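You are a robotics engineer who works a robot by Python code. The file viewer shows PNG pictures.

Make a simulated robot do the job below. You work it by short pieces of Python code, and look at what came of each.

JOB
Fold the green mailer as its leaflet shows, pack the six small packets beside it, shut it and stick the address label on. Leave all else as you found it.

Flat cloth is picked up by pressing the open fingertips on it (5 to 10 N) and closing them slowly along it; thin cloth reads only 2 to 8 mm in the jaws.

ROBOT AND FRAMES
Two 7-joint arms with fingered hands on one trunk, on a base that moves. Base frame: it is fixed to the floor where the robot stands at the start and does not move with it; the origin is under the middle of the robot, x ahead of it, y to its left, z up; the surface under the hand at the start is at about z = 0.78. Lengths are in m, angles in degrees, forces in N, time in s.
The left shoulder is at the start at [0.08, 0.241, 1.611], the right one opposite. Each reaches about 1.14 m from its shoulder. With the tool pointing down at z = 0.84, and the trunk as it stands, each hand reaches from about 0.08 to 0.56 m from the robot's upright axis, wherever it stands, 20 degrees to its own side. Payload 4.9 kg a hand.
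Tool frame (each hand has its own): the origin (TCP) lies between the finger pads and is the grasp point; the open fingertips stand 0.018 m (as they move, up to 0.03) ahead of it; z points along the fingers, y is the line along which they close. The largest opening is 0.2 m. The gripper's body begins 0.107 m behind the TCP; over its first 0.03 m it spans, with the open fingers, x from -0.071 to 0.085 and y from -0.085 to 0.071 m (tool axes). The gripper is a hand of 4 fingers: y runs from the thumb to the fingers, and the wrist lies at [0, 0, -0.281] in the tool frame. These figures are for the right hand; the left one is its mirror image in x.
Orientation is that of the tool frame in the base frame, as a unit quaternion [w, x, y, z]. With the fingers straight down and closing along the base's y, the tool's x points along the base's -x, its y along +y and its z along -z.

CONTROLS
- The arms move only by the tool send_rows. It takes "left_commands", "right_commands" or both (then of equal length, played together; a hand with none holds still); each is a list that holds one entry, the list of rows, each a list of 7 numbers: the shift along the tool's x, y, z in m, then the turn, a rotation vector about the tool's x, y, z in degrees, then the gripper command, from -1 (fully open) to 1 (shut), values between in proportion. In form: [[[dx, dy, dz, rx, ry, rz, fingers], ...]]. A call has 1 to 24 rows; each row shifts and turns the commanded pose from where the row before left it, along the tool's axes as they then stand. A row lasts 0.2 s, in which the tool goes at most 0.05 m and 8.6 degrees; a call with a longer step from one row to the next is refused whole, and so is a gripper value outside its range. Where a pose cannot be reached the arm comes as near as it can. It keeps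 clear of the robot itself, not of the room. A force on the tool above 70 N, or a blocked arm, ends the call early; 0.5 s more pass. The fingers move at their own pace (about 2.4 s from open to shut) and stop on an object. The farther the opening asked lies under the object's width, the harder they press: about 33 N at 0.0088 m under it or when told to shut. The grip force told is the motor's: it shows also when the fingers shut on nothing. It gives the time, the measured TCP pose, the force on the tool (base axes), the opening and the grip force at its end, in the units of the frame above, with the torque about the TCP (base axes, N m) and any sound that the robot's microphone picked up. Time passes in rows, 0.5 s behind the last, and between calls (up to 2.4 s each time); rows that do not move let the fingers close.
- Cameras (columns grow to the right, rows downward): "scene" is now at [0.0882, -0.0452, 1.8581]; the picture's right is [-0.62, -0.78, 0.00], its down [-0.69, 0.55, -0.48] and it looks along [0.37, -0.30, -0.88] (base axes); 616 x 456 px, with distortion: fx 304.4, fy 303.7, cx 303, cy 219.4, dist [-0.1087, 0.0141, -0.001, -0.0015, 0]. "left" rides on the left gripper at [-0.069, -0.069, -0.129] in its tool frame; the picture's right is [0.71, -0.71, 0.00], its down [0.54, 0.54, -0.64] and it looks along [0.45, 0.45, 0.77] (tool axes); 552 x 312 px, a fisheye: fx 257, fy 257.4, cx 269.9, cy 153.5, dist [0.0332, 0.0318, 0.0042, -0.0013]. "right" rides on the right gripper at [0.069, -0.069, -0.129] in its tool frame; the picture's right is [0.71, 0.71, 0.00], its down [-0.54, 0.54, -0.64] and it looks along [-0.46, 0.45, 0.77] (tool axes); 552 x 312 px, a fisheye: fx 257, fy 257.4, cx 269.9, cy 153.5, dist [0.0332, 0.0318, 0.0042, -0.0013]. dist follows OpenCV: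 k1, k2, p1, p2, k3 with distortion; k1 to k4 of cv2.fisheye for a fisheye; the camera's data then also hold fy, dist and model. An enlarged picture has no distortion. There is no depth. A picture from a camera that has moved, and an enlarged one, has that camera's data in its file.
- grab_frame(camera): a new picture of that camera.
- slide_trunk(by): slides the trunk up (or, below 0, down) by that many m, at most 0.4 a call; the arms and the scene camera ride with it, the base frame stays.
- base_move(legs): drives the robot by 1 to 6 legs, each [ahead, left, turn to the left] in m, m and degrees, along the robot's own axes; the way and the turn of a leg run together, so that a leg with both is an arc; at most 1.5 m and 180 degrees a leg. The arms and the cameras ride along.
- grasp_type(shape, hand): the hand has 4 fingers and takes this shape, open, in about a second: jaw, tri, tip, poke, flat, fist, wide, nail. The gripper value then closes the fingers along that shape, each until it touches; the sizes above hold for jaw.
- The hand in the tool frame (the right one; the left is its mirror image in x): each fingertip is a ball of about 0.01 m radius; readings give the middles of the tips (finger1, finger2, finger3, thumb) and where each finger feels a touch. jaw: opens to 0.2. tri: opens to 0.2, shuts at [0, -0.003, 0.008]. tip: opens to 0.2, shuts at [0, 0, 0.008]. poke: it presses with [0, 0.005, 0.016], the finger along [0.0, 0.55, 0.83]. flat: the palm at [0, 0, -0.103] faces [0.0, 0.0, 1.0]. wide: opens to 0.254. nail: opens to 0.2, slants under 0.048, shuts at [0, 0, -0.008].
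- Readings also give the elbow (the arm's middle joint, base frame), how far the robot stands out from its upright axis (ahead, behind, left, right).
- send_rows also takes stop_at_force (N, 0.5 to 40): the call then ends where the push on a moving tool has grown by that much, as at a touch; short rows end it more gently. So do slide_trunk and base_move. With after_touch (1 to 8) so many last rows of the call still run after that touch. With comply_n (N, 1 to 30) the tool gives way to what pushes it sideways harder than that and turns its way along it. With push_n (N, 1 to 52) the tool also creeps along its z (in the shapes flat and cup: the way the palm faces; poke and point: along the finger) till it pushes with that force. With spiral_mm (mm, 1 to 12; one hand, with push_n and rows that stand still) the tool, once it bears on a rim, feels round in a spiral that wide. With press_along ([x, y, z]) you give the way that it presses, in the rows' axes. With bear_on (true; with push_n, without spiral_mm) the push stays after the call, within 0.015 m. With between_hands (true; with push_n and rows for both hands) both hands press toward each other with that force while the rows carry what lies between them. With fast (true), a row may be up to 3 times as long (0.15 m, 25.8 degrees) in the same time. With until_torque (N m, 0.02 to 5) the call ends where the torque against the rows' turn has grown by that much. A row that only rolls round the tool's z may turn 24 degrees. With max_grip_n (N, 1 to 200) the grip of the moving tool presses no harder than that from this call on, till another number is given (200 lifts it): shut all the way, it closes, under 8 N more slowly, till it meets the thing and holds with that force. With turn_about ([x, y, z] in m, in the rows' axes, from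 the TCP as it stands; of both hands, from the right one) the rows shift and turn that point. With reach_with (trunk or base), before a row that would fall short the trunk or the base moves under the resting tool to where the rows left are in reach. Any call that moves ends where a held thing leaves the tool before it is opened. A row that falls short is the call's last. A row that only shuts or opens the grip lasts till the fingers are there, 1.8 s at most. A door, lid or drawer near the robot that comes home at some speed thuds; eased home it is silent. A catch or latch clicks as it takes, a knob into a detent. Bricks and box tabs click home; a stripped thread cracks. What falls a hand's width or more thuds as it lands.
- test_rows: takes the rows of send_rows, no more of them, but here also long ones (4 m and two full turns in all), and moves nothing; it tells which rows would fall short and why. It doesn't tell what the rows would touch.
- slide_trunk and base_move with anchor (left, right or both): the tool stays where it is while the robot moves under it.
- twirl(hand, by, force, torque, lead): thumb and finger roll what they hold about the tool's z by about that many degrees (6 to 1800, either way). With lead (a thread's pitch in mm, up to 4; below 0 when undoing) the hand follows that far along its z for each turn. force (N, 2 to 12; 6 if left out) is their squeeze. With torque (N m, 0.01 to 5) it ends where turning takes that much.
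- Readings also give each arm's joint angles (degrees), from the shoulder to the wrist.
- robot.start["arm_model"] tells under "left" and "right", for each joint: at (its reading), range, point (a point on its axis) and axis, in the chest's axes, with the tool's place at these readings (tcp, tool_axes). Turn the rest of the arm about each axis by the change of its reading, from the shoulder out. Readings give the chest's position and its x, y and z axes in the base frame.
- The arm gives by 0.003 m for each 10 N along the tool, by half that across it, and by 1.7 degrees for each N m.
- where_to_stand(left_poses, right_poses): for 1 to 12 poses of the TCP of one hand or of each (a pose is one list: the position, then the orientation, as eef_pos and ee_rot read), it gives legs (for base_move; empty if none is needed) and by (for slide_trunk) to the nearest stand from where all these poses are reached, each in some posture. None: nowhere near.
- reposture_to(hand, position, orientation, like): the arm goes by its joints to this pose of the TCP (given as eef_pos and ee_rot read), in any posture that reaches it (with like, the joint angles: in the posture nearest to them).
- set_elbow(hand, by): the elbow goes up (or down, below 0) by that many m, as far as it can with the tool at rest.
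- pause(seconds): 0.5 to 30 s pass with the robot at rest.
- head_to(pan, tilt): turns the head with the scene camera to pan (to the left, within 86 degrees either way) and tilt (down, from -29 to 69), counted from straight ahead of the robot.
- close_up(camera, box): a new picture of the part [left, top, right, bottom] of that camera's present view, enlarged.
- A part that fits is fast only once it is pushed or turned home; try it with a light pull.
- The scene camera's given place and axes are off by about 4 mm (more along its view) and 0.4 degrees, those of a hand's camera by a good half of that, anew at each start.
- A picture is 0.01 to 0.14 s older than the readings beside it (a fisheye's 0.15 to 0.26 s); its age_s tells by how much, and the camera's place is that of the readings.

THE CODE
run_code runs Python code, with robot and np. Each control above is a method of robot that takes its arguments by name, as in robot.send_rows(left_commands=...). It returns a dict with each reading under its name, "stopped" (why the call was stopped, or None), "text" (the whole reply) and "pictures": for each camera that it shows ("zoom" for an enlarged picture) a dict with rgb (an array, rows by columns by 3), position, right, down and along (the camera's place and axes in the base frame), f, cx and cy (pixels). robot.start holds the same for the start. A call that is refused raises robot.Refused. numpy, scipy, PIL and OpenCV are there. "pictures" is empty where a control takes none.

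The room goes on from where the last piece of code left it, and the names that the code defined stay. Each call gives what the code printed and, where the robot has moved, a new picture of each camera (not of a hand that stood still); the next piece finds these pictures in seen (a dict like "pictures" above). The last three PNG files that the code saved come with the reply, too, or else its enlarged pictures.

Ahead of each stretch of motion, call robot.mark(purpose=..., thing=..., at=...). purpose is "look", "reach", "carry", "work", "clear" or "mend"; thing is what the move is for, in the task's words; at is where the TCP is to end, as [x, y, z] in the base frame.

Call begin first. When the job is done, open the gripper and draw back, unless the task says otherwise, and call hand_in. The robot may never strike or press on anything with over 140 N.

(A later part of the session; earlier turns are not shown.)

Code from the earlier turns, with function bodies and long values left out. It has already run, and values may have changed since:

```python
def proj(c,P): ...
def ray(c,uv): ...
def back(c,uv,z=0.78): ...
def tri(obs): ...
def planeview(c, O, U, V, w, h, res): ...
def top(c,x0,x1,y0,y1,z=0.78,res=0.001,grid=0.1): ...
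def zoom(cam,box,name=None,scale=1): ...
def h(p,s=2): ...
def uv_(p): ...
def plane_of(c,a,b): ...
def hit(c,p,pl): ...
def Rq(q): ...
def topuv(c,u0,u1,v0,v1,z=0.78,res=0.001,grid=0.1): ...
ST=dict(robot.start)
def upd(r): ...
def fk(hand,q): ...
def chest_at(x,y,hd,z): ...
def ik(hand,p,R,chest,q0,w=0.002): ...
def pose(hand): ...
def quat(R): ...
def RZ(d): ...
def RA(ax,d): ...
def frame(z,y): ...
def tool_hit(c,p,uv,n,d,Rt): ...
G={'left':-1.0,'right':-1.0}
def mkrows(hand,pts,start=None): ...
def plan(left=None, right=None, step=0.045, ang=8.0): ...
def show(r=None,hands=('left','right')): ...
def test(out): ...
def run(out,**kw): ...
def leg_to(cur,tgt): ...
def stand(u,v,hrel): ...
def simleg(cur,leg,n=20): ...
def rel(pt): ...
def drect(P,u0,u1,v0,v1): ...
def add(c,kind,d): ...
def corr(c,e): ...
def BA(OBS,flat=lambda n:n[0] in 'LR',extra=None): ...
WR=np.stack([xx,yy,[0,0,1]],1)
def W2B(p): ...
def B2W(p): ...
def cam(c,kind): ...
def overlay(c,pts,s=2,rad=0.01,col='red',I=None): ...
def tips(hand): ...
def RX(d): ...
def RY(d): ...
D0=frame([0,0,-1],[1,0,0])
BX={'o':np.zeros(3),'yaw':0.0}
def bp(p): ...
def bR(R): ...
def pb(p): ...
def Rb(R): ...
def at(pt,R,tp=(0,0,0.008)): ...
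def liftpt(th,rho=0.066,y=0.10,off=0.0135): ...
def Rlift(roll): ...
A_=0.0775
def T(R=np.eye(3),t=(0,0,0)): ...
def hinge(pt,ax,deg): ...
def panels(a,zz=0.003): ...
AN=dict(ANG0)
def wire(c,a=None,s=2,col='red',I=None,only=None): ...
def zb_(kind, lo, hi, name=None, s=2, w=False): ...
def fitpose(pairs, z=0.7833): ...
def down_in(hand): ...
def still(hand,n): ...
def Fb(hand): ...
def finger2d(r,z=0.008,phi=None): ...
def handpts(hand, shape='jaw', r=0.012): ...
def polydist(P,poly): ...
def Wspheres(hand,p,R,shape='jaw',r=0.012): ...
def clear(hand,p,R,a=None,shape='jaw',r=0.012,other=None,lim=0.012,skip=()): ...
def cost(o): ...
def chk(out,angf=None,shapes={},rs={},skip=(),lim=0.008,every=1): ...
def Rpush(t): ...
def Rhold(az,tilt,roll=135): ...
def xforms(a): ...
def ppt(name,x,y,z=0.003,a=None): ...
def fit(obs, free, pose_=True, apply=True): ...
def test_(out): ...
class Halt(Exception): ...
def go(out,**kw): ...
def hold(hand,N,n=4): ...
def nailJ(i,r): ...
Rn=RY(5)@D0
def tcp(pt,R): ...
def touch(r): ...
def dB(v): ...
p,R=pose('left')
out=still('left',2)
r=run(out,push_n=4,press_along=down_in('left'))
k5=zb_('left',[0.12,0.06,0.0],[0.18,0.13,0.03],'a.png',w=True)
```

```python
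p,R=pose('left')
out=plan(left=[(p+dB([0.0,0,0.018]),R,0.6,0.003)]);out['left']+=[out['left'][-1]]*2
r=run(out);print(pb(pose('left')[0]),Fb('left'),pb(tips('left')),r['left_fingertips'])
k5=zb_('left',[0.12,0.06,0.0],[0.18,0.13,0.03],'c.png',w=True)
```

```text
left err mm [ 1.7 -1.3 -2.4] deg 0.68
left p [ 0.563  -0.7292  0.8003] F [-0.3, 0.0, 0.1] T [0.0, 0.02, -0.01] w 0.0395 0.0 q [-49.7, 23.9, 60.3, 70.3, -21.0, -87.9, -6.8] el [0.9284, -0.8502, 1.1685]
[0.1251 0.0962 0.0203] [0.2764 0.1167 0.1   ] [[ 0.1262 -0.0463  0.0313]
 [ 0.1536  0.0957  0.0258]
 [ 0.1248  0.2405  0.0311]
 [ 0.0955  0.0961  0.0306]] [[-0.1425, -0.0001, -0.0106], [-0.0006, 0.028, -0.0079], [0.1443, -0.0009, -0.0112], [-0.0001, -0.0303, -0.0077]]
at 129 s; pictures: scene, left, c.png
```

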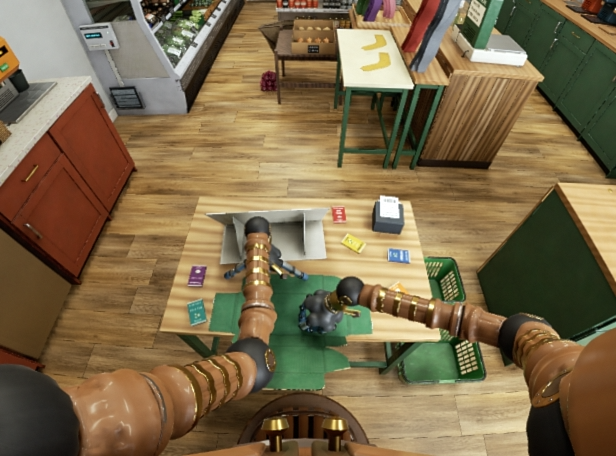

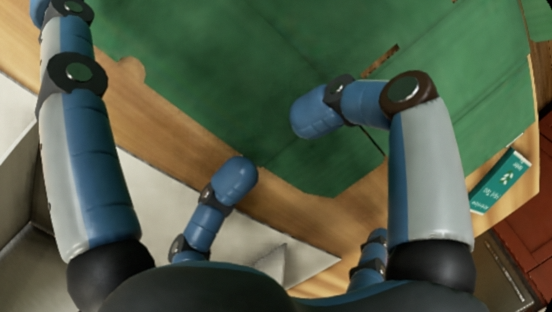

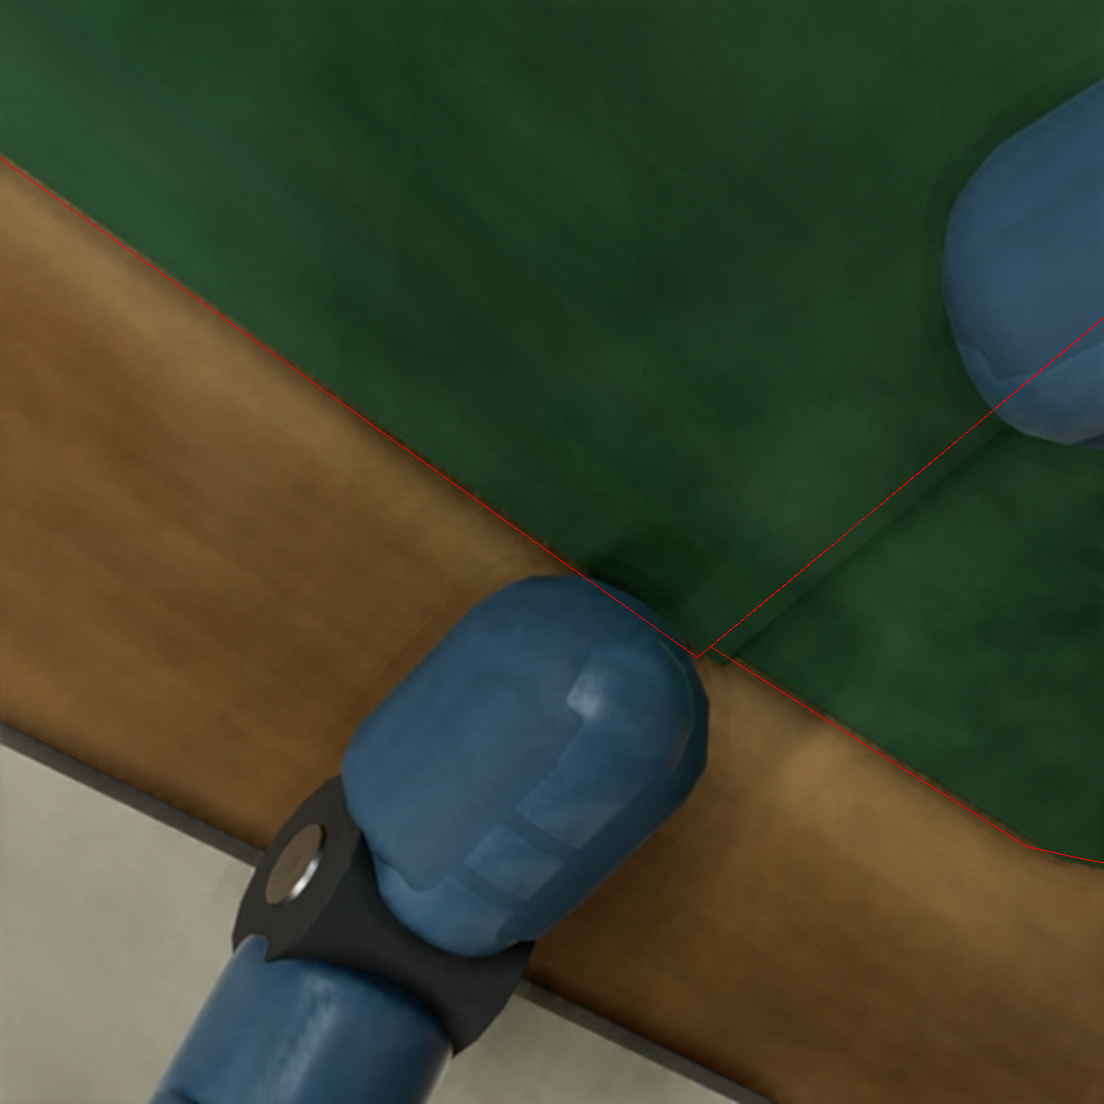

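```python
def RholdL(az,tilt,roll=135): return RZ(-az)@RX(-tilt)@RZ(-roll)@D0
def Rhk(az=38,tilt=50): return Rhold(az,tilt,90)
TH=(0,-0.06,0.008)
def frontpt(th,rho=0.068,y=-0.098,off=0.012):
    t=np.radians(th);return np.array([A_+rho*np.cos(t)+off*np.sin(t),y,0.0015+rho*np.sin(t)-off*np.cos(t)])
HL=[-0.04,0.05];RhL=RholdL(0,25)
oth=Wspheres('left',*at([*HL,0.017],RhL))
print('hover',clear('right',*at([0.18,-0.125,0.013],Rhk(),TH),r=0.06,lim=0.025))
for t in(20,45,70,90,110,130,150,165):
    print(t,frontpt(t),clear('right',*at(frontpt(t),Rhk(),TH),dict(AN,F=t),r=0.06,other=oth,lim=0.015),clear('left',*at([*HL,0.017],RhL),dict(AN,F=t),lim=0.01,skip=('base','table')))
x,y,hd=ST['robot x, y, heading']
for zc in(1.52,1.48):
    q,e,ea,pts=ik('right',*at([0.18,-0.125,0.013],Rhk(),TH),chest_at(x,y,hd,zc),np.array(ST['right_joint angles']));print(zc,np.round(q),e,B2W(pts[5]))
    q,e,ea,pts=ik('left',*at([*HL,0.017],RhL),chest_at(x,y,hd,zc),np.array(ST['left_joint angles']));print(zc,np.round(q),e,B2W(pts[3]))
    q,e,ea,pts=ik('left',*at([*HL,0.017],RholdL(0,25,45)),chest_at(x,y,hd,zc),np.array(ST['left_joint angles']));print(zc,np.round(q),e,B2W(pts[3]))
```

```text
hover {'F': (16, 'th'), 'eFR': (17, 'th'), 'leaflet': (18, 'f3'), 'table': (2, 'th')}
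20 [ 0.1455 -0.098   0.0135] {'F': (-5, 'th'), 'eFR': (-3, 'th'), 'table': (2, 'th')} {}
45 [ 0.1341 -0.098   0.0411] {'F': (-1, 'th'), 'eFR': (2, 'th')} {}
70 [ 0.112  -0.098   0.0613] {'F': (-1, 'th'), 'eFR': (6, 'th')} {}
90 [ 0.0895 -0.098   0.0695] {'F': (-1, 'th'), 'eFR': (7, 'th')} {}
110 [ 0.0655 -0.098   0.0695] {'F': (-1, 'th'), 'eFR': (8, 'th')} {}
130 [ 0.043  -0.098   0.0613] {'F': (-1, 'th'), 'eFR': (8, 'th')} {}
150 [ 0.0246 -0.098   0.0459] {'F': (-1, 'th'), 'eFR': (8, 'th')} {'F': (0, 'th'), 'eFL': (5, 'th')}
165 [ 0.0149 -0.098   0.0307] {'F': (-1, 'th'), 'eFR': (8, 'th')} {'F': (8, 'th')}
1.52 [  12.   51.  -75.   21.  106.  -87. -129.] 9.604912440486067e-05 [ 0.2403 -0.2467  0.2446]
1.52 [ -67.  -17.   48.  103.   36.  -84. -117.] 5.585313762453959e-06 [-0.4652  0.3473  0.3034]
1.52 [-53. -13.  39. 103.  33. -87. -31.] 5.692153265920476e-06 [-0.4763  0.3132  0.2969]
1.48 [  22.   51.  -80.   39.  105.  -87. -118.] 2.726438417142345e-05 [ 0.2404 -0.2467  0.2446]
1.48 [ -67.  -17.   49.  109.   36.  -89. -114.] 5.532256111151144e-06 [-0.4653  0.3484  0.2637]
1.48 [-53. -13.  40. 109.  33. -92. -29.] 5.9460917728639236e-06 [-0.4761  0.3134  0.2569]
at 129 s; pictures: none, as the robot has not moved
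```

```python
def cmd_offset(out,hand,dz=0.009):
    # after a press the commanded pose lies lower than the hand: lift the whole path by that much
    out[hand]=[(p+[0,0,dz],R,g) for p,R,g in out[hand]];return out
p,R=pose('right')
out=plan(right=[(p+[0,0,0.03],R,1.0),(*at([0.02,-0.12,0.10],Rhold(10,35,115)),0.0),(*at([0.18,-0.135,0.115],Rhk(),TH),0.0)],
         left=[(*tcp([0.11,0.12,0.07],RY(3)@D0),0.6),(*tcp([0.06,0.17,0.16],RZ(-25)@D0),0.6),(*tcp([0.02,0.19,0.21],RX(-10)@RZ(-75)@D0),0.6)])
chk(out,shapes={'left':'nail'},rs={'left':0.03,'right':0.05},lim=0.015,skip=('base','table'));test(out)
print(clear('left',*out['left'][-1][:2],r=0.11,lim=0.04,other=Wspheres('right',*out['right'][-1][:2],r=0.06)))
```

```text
0 [('right', {'B': (0, 'f1'), 'eBR': (9, 'f1')})]
1 [('right', {'B': (10, 'f1')})]
12 [('right', {'leaflet': (9, 'f3')})]
13 rows: every row is in reach
left fingertips at the last pose, as now bent (base frame): [[0.764, -0.879, 1.006], [0.627, -0.83, 1.002], [0.48, -0.839, 0.993], [0.619, -0.888, 0.991]]
right fingertips at the last pose, as now bent (base frame): [[0.622, -0.535, 0.935], [0.614, -0.542, 0.94], [0.603, -0.541, 0.933], [0.612, -0.533, 0.929]]
{}
at 129 s; pictures: scene
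```

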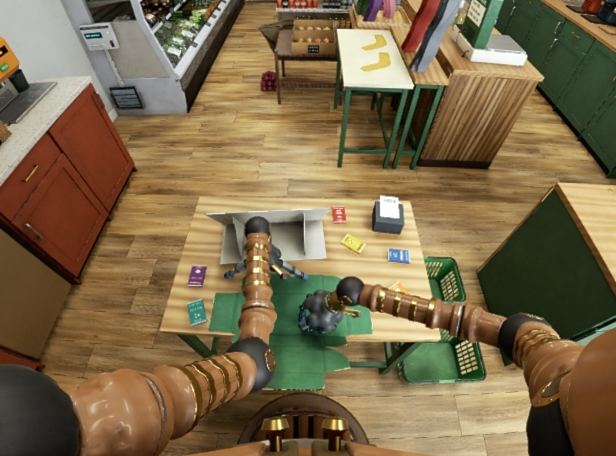

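```python
out=plan(right=[(p+[0,0,0.03],R,1.0),(*at([0.02,-0.12,0.10],Rhold(10,35,115)),0.0),(*at([0.15,-0.15,0.12],Rhk(),TH),0.0)],
         left=[(*tcp([0.11,0.12,0.07],RY(3)@D0),0.6),(*tcp([0.06,0.17,0.16],RZ(-25)@D0),0.6),(*tcp([0.02,0.19,0.21],RX(-10)@RZ(-75)@D0),0.6)])
robot.mark(purpose='reach',thing='green mailer: front wall (right hand), back wall (left hand)',at=bp([0.17,-0.12,0.02]).tolist())
r=go(out)
r=upd(robot.grasp_type(shape='jaw',hand='left'));G['left']=-1
RtL=RholdL(30,25)
out=plan(left=[(*at([-0.03,0.10,0.21],RholdL(15,18,110)),1.0),(*at([-0.075,0.045,0.19],RtL),1.0)],step=0.02,ang=6)
r=go(out)
r=upd(robot.slide_trunk(by=-0.08));show(r);print(r['right_fingertips'],pb(tips('right')),pb(tips('left')))
k4=zb_('scene',[-0.3,-0.3,0],[0.2,0.3,0.1],'b.png',w=True)
```

```text
left err mm [ 0.  -1.8 -2.9] deg 0.33
right err mm [ 0.8 -4.8 -8.4] deg 0.68
left p [ 0.6233 -0.8583  0.9871] F [0.4, -0.5, 0.4] T [0.0, -0.01, 0.01] w 0.0396 0.1 q [-61.8, 56.3, 111.6, 115.5, -45.6, -96.6, -137.1] el [0.9468, -0.6717, 1.3041]
right p [ 0.6451 -0.5288  0.9427] F [-0.5, -0.1, 0.4] T [0.01, 0.01, -0.03] w 0.1004 0.1 q [34.5, 52.9, -92.9, 57.6, 108.1, -81.3, -110.6] el [0.9713, -0.3051, 1.2985]
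Traceback (most recent call last):
  File "code63", line 9, in <module>
    r=go(out)
  File "code43", line 12, in go
    if 'every row is in reach' not in t['text']: raise Halt(t['text'][:600])
                                                 ^^^^^^^^^^^^^^^^^^^^^^^^^^^
Halt: left hand would fall short: row 11, 12, 13, 14, 15, 16 (row 11: joint 6, 7 at its end (1 is at the shoulder); short by 0.009 m and 6.0 degrees; another posture of the arm reaches the last pose; with reach_with the robot looks for a place from which the rows are in reach)
left fingertips at the last pose, as now bent (base frame): [[0.758, -0.863, 0.939], [0.87, -0.778, 1.005], [0.776, -0.654, 1.006], [0.665, -0.739, 0.939]]
at 136 s; pictures: scene, right, left
```

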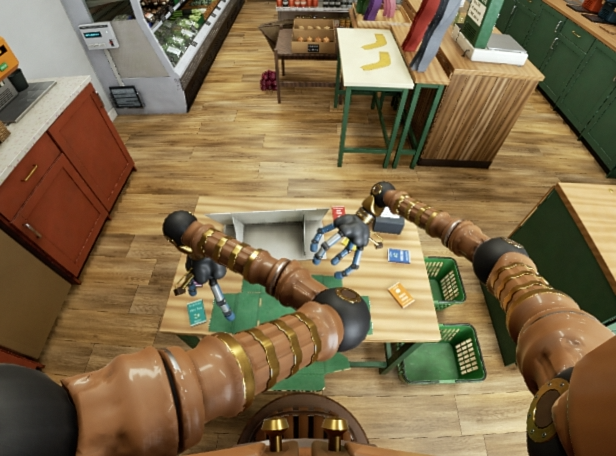

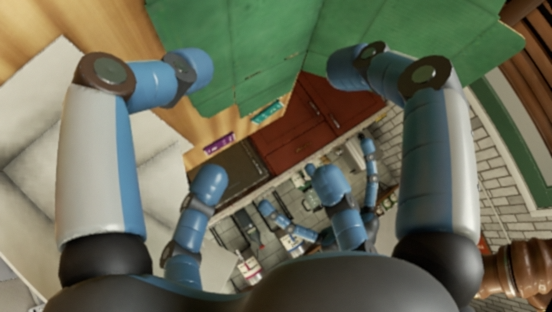

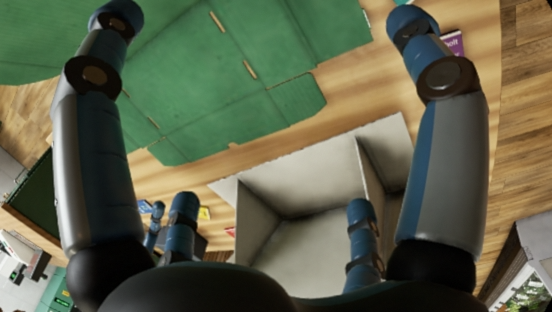

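```python
robot.mark(purpose='mend',thing='left elbow',at=list(ST['left_eef_pos']))
r=upd(robot.set_elbow(hand='left',by=-0.25));show(r);print(B2W(r['left_elbow']));print(r['text'][:300])
out=plan(left=[(*at([-0.03,0.10,0.20],RholdL(10,18,110)),1.0),(*at([-0.075,0.045,0.17],RholdL(20,25)),1.0)],step=0.02,ang=6);t=test(out)
```

```text
left p [ 0.6233 -0.8587  0.9872] F [0.5, -0.3, -0.4] T [0.01, -0.03, -0.01] w 0.1992 0.0 q [-74.0, 24.6, 97.2, 115.2, -16.9, -115.2, -106.0] el [1.0009, -0.8431, 1.1623]
right p [ 0.6452 -0.529   0.943 ] F [0.5, 0.6, -0.3] T [0.01, -0.04, 0.01] w 0.1004 0.0 q [34.4, 52.9, -92.9, 57.3, 108.1, -81.3, -110.8] el [0.9731, -0.3054, 1.2953]
[-0.3635  0.0747  0.3823]
time_s: 137.9
left_eef_pos: [0.6233, -0.8587, 0.9872]
left_ee_rot: [0.029, 0.068, 0.994, 0.082]
left_force: [0.5, -0.3, -0.4]
left_wrist_torque: [0.01, -0.03, -0.01]
left_gripper_width: 0.1992
left_grasp_force: 0.0
left_shape: jaw
left_fingertips: [[-0.1105, -0.0003, 0.0081], [0.0, 0.1097, 0.008], [
14 rows: left hand would fall short: row 12, 13, 14 (row 12: joint 6, 7 at its end (1 is at the shoulder); short by 0.012 m and 6.0 degrees; another posture of the arm reaches the last pose; with reach_with the robot looks for a place from which the rows are in reach)
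left fingertips at the last pose, as now bent (base frame): [[0.776, -0.862, 0.919], [0.872, -0.759, 0.985], [0.758, -0.654, 0.986], [0.662, -0.757, 0.919]]
at 138 s; pictures: scene, left
```

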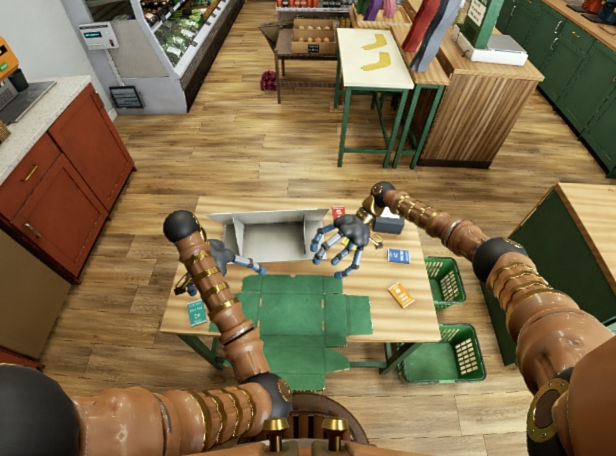

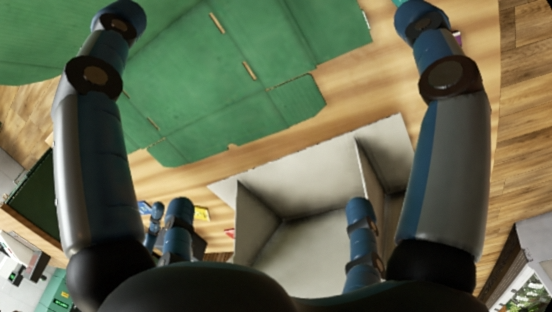

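```python
def chest_now(): return np.array(ST['chest position']),np.array(ST['chest axes']).T
q0=np.array(ST['left_joint angles']);cp,cR=chest_now()
pT,RT=at([-0.03,0.09,0.19],RholdL(10,20,135))
for seed in([45,25,-80,108,30,-80,-80],[60,40,-115,108,45,-55,-75],[25,10,-40,108,20,-95,-100]):
    q,e,ea,pts=ik('left',pT,RT,(cp,cR),np.array(seed,float));print(np.round(q),round(e,4),B2W(pts[3]))
    tr=[];cl=[]
    for s in np.linspace(0,1,9):
        a,b,_=fk('left',q0+(q-q0)*s);P=cR@a+cp;tr.append(B2W(P));cl.append(clear('left',P,cR@b,r=0.11,lim=0.04,other=Wspheres('right',*pose('right'),r=0.06)))
    print(np.array(tr).round(2).tolist(),cl)
```

```text
[  77.   41. -112.  117.   54.  -86. -100.] 0.0 [-0.35    0.5041  0.4409]
[[-0.02, 0.23, 0.21], [0.11, 0.19, 0.32], [0.2, 0.16, 0.44], [0.25, 0.13, 0.54], [0.26, 0.1, 0.58], [0.24, 0.08, 0.55], [0.19, 0.08, 0.45], [0.09, 0.1, 0.32], [-0.07, 0.13, 0.2]] [{}, {}, {}, {}, {}, {}, {}, {'leaflet': (26, 'th')}, {}]
[  67.   58. -118.  117.   63.  -68.  -89.] 0.0 [-0.2695  0.5629  0.5364]
[[-0.02, 0.23, 0.21], [0.13, 0.15, 0.34], [0.24, 0.09, 0.5], [0.28, 0.04, 0.65], [0.27, -0.02, 0.72], [0.24, -0.07, 0.68], [0.19, -0.06, 0.55], [0.1, 0.01, 0.36], [-0.07, 0.13, 0.2]] [{}, {}, {}, {}, {}, {}, {}, {}, {}]
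[  20.   -5.  -20.  117.   20. -115. -137.] 0.0 [-0.4453  0.2266  0.3408]
[[-0.02, 0.23, 0.21], [0.03, 0.25, 0.25], [0.06, 0.26, 0.27], [0.07, 0.27, 0.28], [0.06, 0.27, 0.27], [0.04, 0.25, 0.26], [0.01, 0.22, 0.23], [-0.03, 0.18, 0.21], [-0.07, 0.13, 0.2]] [{}, {'leaflet': (39, 'f3')}, {'leaflet': (6, 'f3')}, {'leaflet': (7, 'f3')}, {'leaflet': (14, 'f3')}, {}, {}, {}, {}]
at 138 s; pictures: none, as the robot has not moved
```

```python
robot.mark(purpose='reach',thing='green mailer: back wall',at=bp([-0.08,0.045,0.05]).tolist())
out=plan(left=[(*at([-0.055,0.05,0.135],RholdL(5,12,85)),1.0)],step=0.012,ang=6)
r=go(out)
r=upd(robot.set_elbow(hand='left',by=-0.2));show(r,('left',));print(B2W(r['left_elbow']))
out=plan(left=[(*at([-0.075,0.045,0.135],RholdL(15,25,130)),1.0)],step=0.02,ang=6);t=test(out)
```

```text
left err mm [-1.   3.4  1.6] deg 0.31
left p [ 0.7451 -0.7548  0.9244] F [0.2, 0.4, 0.2] T [-0.02, -0.03, 0.0] w 0.1141 0.0 q [-94.6, 45.4, 121.2, 116.4, -28.1, -96.6, -126.3] el [1.1298, -0.74, 1.2418]
left p [ 0.7452 -0.7548  0.9245] F [-0.1, -0.2, -0.4] T [-0.02, -0.02, -0.02] w 0.0689 0.0 q [-105.6, 33.4, 120.0, 116.5, -17.6, -102.7, -112.3] el [1.136, -0.8199, 1.1857]
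[-0.4815  0.005   0.4057]
10 rows: every row is in reach
left fingertips at the last pose, as now bent (base frame): [[0.779, -0.804, 0.903], [0.808, -0.755, 0.929], [0.759, -0.727, 0.925], [0.726, -0.768, 0.901]]
at 143 s; pictures: scene, left
```

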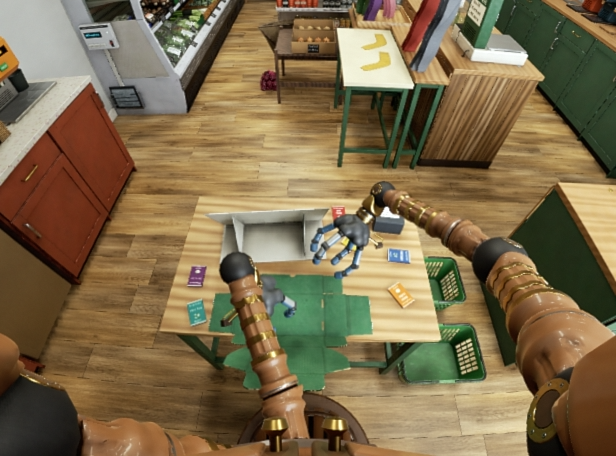

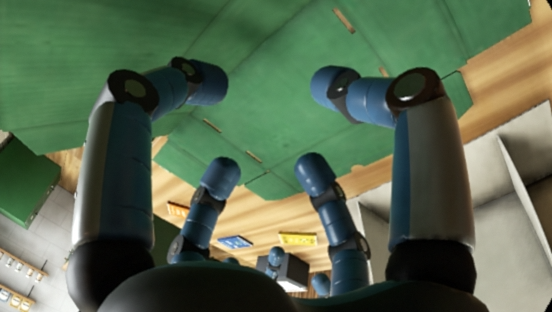

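```python
q0=np.array(ST['left_joint angles']);cp,cR=chest_now()
pT,RT=at([-0.065,0.05,0.15],RholdL(15,25,135))
for seed in([-70,-25,50,108,35,-80,-110],[-50,-15,30,108,20,-85,-110],[-20,-12,0,108,20,-95,-115],[-85,-35,70,108,45,-75,-110]):
    q,e,ea,pts=ik('left',pT,RT,(cp,cR),np.array(seed,float));print(np.round(q),round(e,4),B2W(pts[3]))
    tr=[];cl=[]
    for s in np.linspace(0,1,7):
        a,b,_=fk('left',q0+(q-q0)*s);P=cR@a+cp;tr.append(B2W(P));cl.append(clear('left',P,cR@b,r=0.04,lim=0.05,other=Wspheres('right',*pose('right'),r=0.06)))
    print(np.array(tr).round(2).tolist(),cl)
```

```text
[ -79.  -20.   59.  114.   43.  -97. -121.] 0.0 [-0.442   0.3772  0.361 ]
[[-0.1, 0.09, 0.14], [-0.02, 0.09, 0.18], [0.03, 0.09, 0.21], [0.04, 0.08, 0.23], [0.02, 0.07, 0.22], [-0.03, 0.07, 0.19], [-0.1, 0.09, 0.16]] [{}, {}, {}, {}, {}, {}, {}]
[ -49.  -11.   38.  114.   33. -105. -131.] 0.0 [-0.468   0.2942  0.3425]
[[-0.1, 0.09, 0.14], [-0.01, 0.09, 0.19], [0.04, 0.1, 0.23], [0.06, 0.1, 0.24], [0.04, 0.1, 0.23], [-0.02, 0.1, 0.2], [-0.1, 0.09, 0.16]] [{}, {}, {}, {}, {}, {}, {}]
[ -15.   -8.    9.  114.   27. -108. -137.] 0.0 [-0.4752  0.2504  0.3393]
[[-0.1, 0.09, 0.14], [0.01, 0.1, 0.21], [0.07, 0.12, 0.26], [0.08, 0.14, 0.27], [0.06, 0.14, 0.24], [-0.01, 0.13, 0.2], [-0.1, 0.09, 0.16]] [{}, {}, {}, {}, {}, {}, {}]
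[ -95.  -33.   62.  114.   51.  -86. -111.] 0.0 [-0.3958  0.4576  0.4005]
[[-0.1, 0.09, 0.14], [-0.01, 0.09, 0.18], [0.04, 0.08, 0.21], [0.05, 0.06, 0.23], [0.03, 0.05, 0.22], [-0.03, 0.06, 0.19], [-0.1, 0.09, 0.16]] [{}, {}, {}, {}, {}, {}, {}]
at 143 s; pictures: none, as the robot has not moved
```

```python
robot.mark(purpose='mend',thing='left elbow',at=pT.tolist())
r=upd(robot.reposture_to(hand='left',position=pT.tolist(),orientation=quat(RT),like=[-79,-20,59,114,43,-97,-121]));show(r,('left',));print(B2W(r['left_elbow']),r['left_fingertips'])
robot.mark(purpose='reach',thing='green mailer: front wall (right hand), back wall (left hand)',at=bp([0.17,-0.12,0.02]).tolist())
r=upd(robot.slide_trunk(by=-0.08));show(r);print(r['right_fingertips'],pb(tips('right')),pb(tips('left')))
k4=zb_('scene',[-0.3,-0.3,0],[0.2,0.3,0.1],'b.png',w=True)
```

```text
left p [ 0.7526 -0.7626  0.9372] F [0.3, 0.4, 0.3] T [0.01, 0.0, -0.03] w 0.0001 33.3 q [-77.4, -20.5, 57.1, 114.7, 42.4, -97.2, -121.1] el [0.9714, -1.1522, 1.1418]
[-0.4459  0.3741  0.3618] [[-0.0073, 0.0006, 0.0091], [-0.0004, 0.0114, 0.0097], [0.0076, 0.0004, 0.0089], [-0.0001, -0.0105, 0.0088]]
left p [ 0.7546 -0.764   0.8583] F [0.1, 0.1, 0.4] T [-0.02, 0.02, -0.01] w 0.0001 33.2 q [-77.2, -20.4, 56.9, 114.8, 42.3, -97.3, -121.1] el [0.9715, -1.1548, 1.0633]
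right p [ 0.6445 -0.5288  0.8646] F [0.4, 0.8, 0.1] T [0.0, 0.0, 0.03] w 0.1004 0.0 q [34.3, 53.5, -93.8, 57.4, 109.2, -80.8, -110.9] el [0.9697, -0.3031, 1.2195]
[[0.0579, -0.0001, 0.0071], [-0.0001, 0.0604, 0.0077], [-0.0601, 0.0005, 0.008], [-0.0001, -0.0602, 0.0084]] [[ 0.0792 -0.1517  0.0797]
 [ 0.1    -0.0847  0.1255]
 [ 0.1712 -0.0779  0.08  ]
 [ 0.1484 -0.1456  0.0334]] [[-0.0702  0.0556  0.068 ]
 [-0.076   0.0451  0.0728]
 [-0.0624  0.0438  0.0727]
 [-0.0571  0.0547  0.0672]]
at 149 s; pictures: scene, right, left, b.png
```

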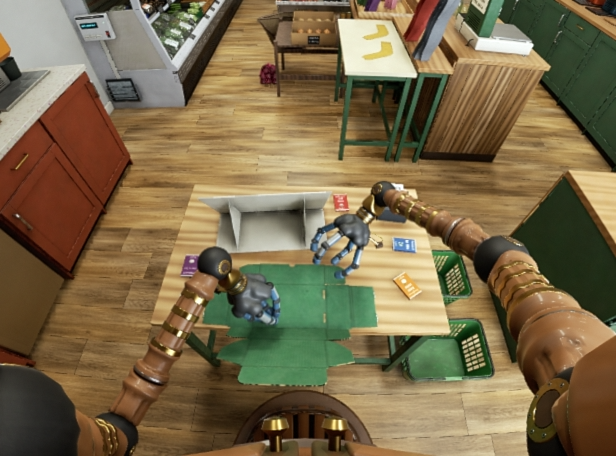

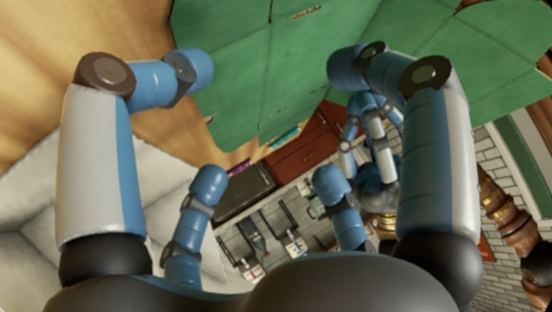

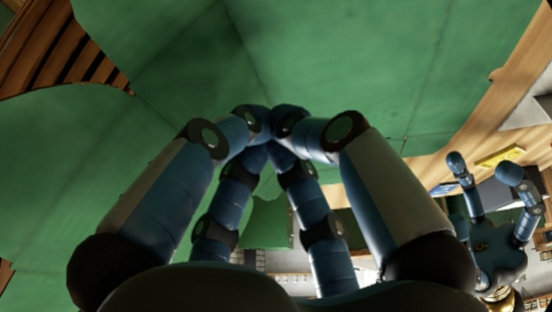

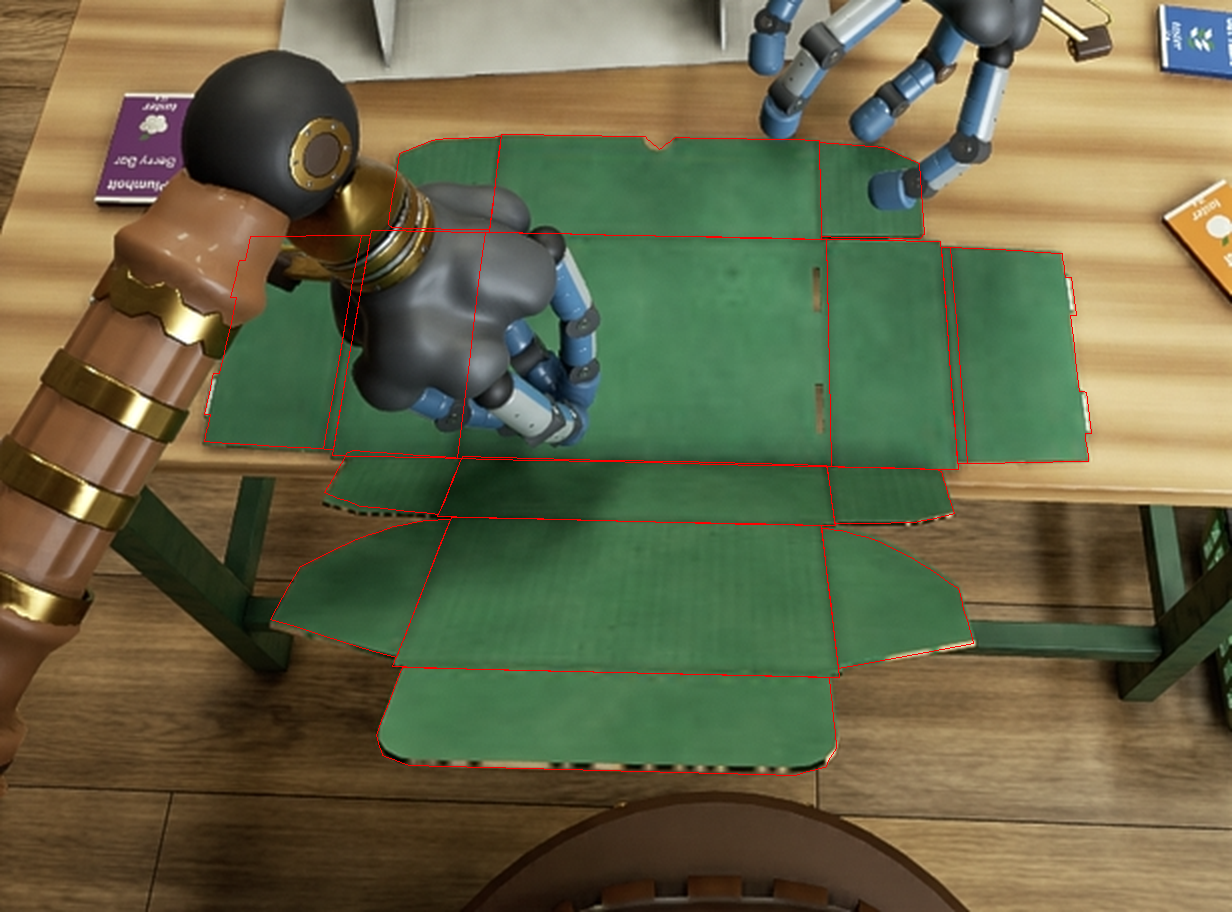

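```python
RtL=RholdL(15,25)
for z in(0.08,0.074,0.068): print(z,clear('left',*at([-0.115,0.05,z],RtL),lim=0.02))
robot.mark(purpose='work',thing='green mailer (tip it to lift the front edge)',at=bp([-0.115,0.05,0.06]).tolist())
out=plan(right=[(*at([0.178,-0.128,0.03],Rhk(),TH),0.0),(*at([0.178,-0.124,0.013],Rhk(),TH),0.0,0.008),None],
         left=[(*at([-0.10,0.05,0.085],RtL),1.0),(*at([-0.115,0.05,0.075],RtL),1.0),(*at([-0.115,0.05,0.058],RtL),1.0,0.004)],step=0.02)
out['left']+=[out['left'][-1]]*2;out['right']+=[out['right'][-1]]*2
r=go(out);print(Fb('left'),Fb('right'),pb(tips('right'))[3])
k4=zb_('scene',[-0.3,-0.3,0],[0.2,0.3,0.1],'b.png',w=True)
k5=zb_('right',[0.08,-0.19,0],[0.2,0.05,0.05],'c.png',w=True)
```

```text
0.08 {'B': (6, 'f1'), 'lid': (5, 'f1'), 'dL': (14, 'f1')}
0.074 {'B': (1, 'f1'), 'lid': (1, 'f1'), 'dL': (10, 'f1')}
0.068 {'B': (-3, 'f1'), 'lid': (-3, 'f1'), 'dL': (6, 'f1')}
left err mm [-0.1  1.3  0.2] deg 0.47
right err mm [-0.3 -0.6 -3.4] deg 0.47
left p [ 0.7999 -0.7814  0.8455] F [-0.3, 0.6, -0.5] T [-0.01, -0.02, -0.03] w 0.0001 33.1 q [-71.9, -27.3, 46.0, 118.7, 43.5, -90.8, -116.7] el [0.9849, -1.2057, 1.0789]
right p [ 0.6081 -0.5377  0.8407] F [0.0, 0.7, -0.2] T [-0.02, 0.0, -0.02] w 0.1004 0.1 q [22.7, 53.3, -88.2, 40.7, 111.4, -83.0, -118.0] el [0.9174, -0.3548, 1.2223]
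[ 0.5098 -0.436  -0.5   ] [ 0.2724 -0.6448 -0.2   ] [ 0.1779 -0.1233  0.0093]
at 152 s; pictures: scene, right, left, b.png, c.png
```

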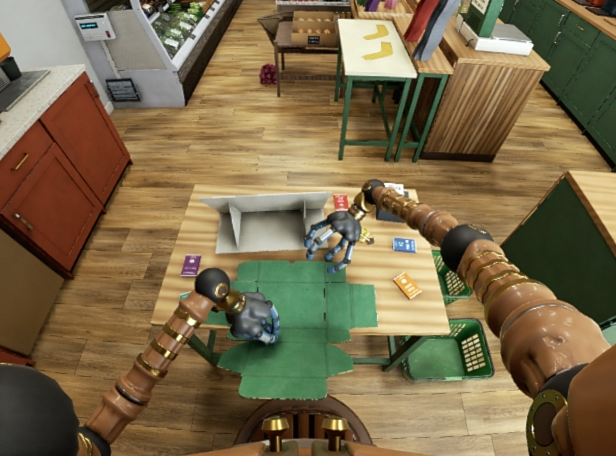

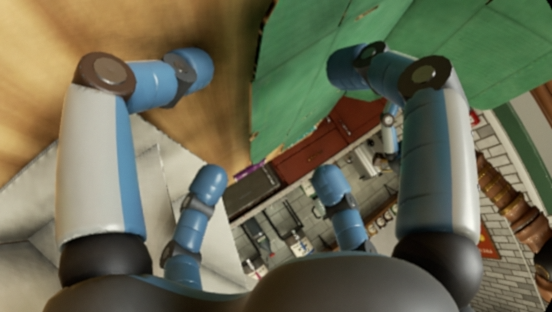

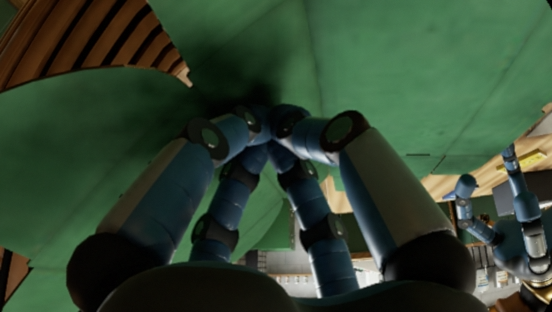

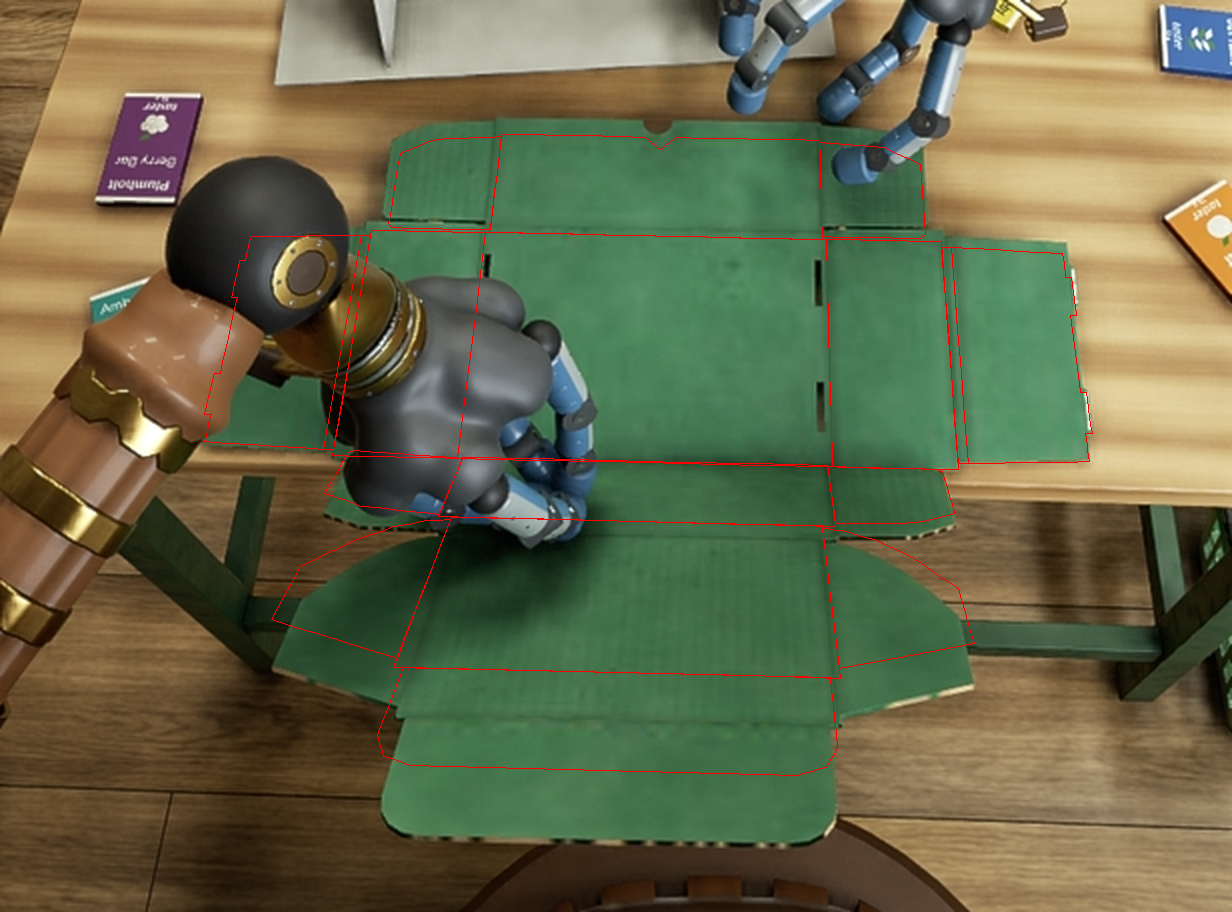

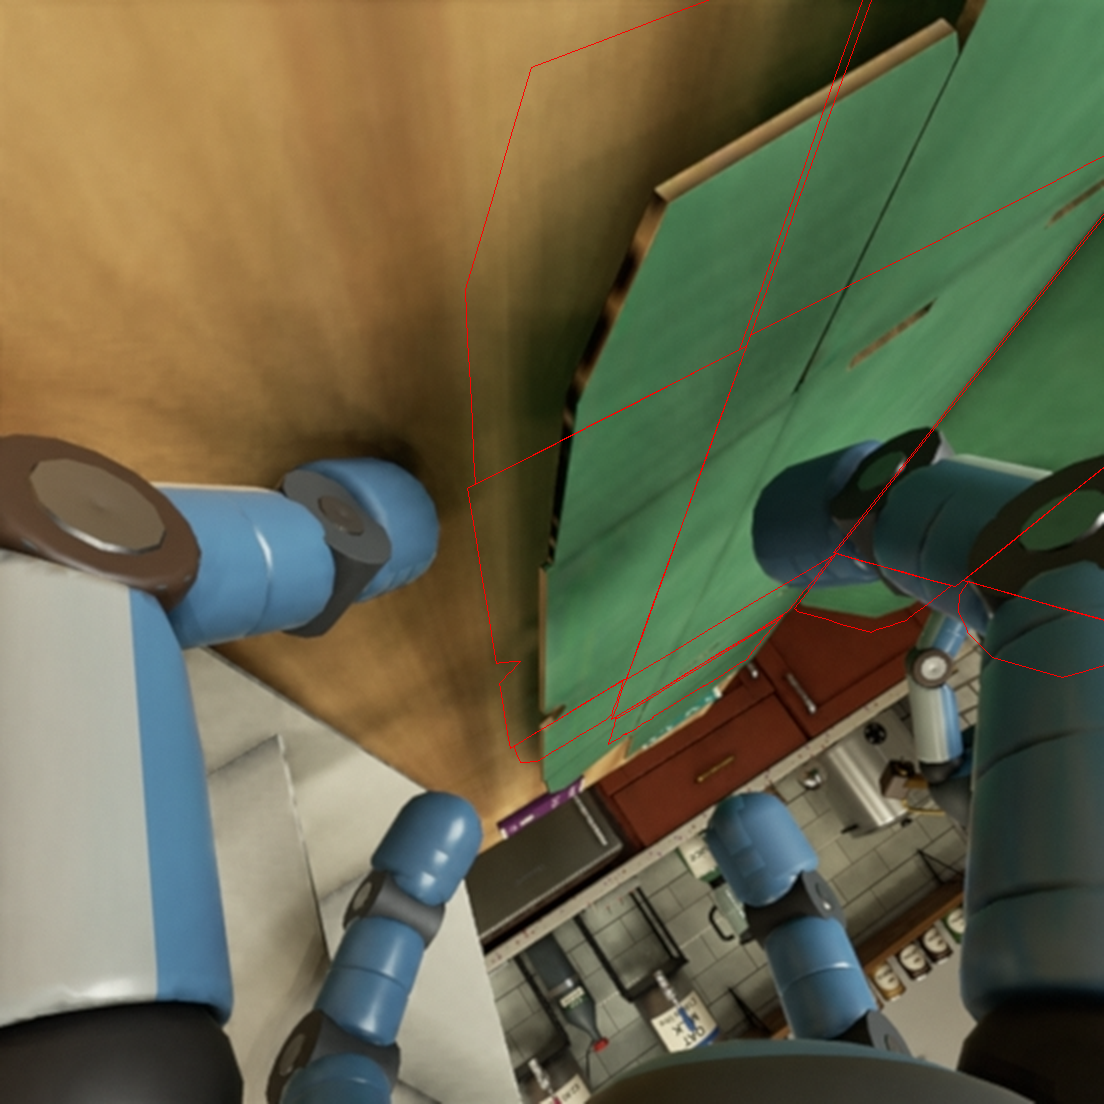

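```python
P_,e=tri([(k5,h((547,570))),(k4,h((822,124)))]);print(pb(P_),e)
robot.mark(purpose='work',thing='green mailer: front wall',at=at([0.143,-0.097,0.012],Rhk(),TH)[0].tolist())
if pb(P_)[2]>0.022:
    r=go(plan(right=[(*at([0.142,-0.096,0.0115],Rhk(),TH),0.0,0.012)]));print(pb(tips('right'))[3])
    HL=[-0.043,0.045];RhL=RholdL(-6,25)
    robot.mark(purpose='work',thing='green mailer (hold its floor)',at=bp([*HL,0.02]).tolist())
    out=plan(left=[(*at([-0.10,0.05,0.068],RtL),1.0,0.008),(*at([-0.055,0.047,0.045],RholdL(0,25)),1.0,0.02),(*at([*HL,0.030],RhL),1.0,0.012),(*at([*HL,0.02],RhL),1.0,0.005)])
    r=go(out);hold('left',26,5);print(Fb('right'),pb(tips('right'))[3]);show(None)
    AN['F']=18
    k4=zb_('scene',[-0.3,-0.3,0],[0.2,0.3,0.1],'b.png',w=True)
    k5=zb_('right',[0.08,-0.19,0],[0.2,0.05,0.05],'c.png',w=True)
```

```text
[ 0.152  -0.116   0.0297] [np.float64(0.0014), np.float64(0.0014)]
right err mm [ 3.1 -0.1  3.5] deg 0.64
right p [ 0.6337 -0.577   0.8461] F [0.5, 0.7, 0.2] T [-0.01, 0.02, 0.0] w 0.1005 0.0 q [29.7, 51.6, -92.9, 54.8, 110.0, -77.9, -110.5] el [0.9562, -0.3318, 1.2092]
[ 0.1389 -0.0967  0.0144]
left err mm [-1.2  0.7  1.4] deg 0.49
left p [ 0.7356 -0.75    0.8087] F [0.1, -1.1, 11.6] T [-0.02, 0.03, -0.05] w 0.0001 33.1 q [-69.1, -21.4, 46.9, 111.1, 36.8, -82.7, -104.9] el [0.996, -1.1647, 1.0603]
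  > right_touch: [-, -, -, [0.0017, -0.0604, -0.019]]
left err mm [ 0.3  0.8 -2.9] deg 0.16
left p [ 0.7359 -0.7492  0.8058] F [0.2, -3.5, 25.5] T [-0.08, 0.05, 0.0] w 0.0001 32.9 q [-69.0, -21.4, 46.8, 110.7, 36.7, -82.1, -105.2] el [0.996, -1.1647, 1.0603]
  > right_touch: [-, -, -, [0.0017, -0.0611, -0.0174]]
hold tips [[-0.0489, 0.0476, 0.016], [-0.0491, 0.0354, 0.0202], [-0.0364, 0.0378, 0.0208], [-0.0353, 0.0506, 0.0159]]
[ 0.8211 -1.173  -4.5   ] [ 0.1374 -0.0983  0.0138]
left p [ 0.7359 -0.7492  0.8058] F [0.2, -3.5, 25.5] T [-0.08, 0.05, 0.0] w 0.0001 32.9 q [-69.0, -21.4, 46.8, 110.7, 36.7, -82.1, -105.2] el [0.996, -1.1647, 1.0603]
right p [ 0.6349 -0.5768  0.8452] F [-0.3, 1.4, -4.5] T [-0.16, -0.07, -0.02] w 0.1001 0.1 q [29.3, 51.4, -92.7, 54.0, 110.3, -78.2, -111.1] el [0.9503, -0.3327, 1.2107]
at 157 s; pictures: scene, right, left, b.png, c.png
```

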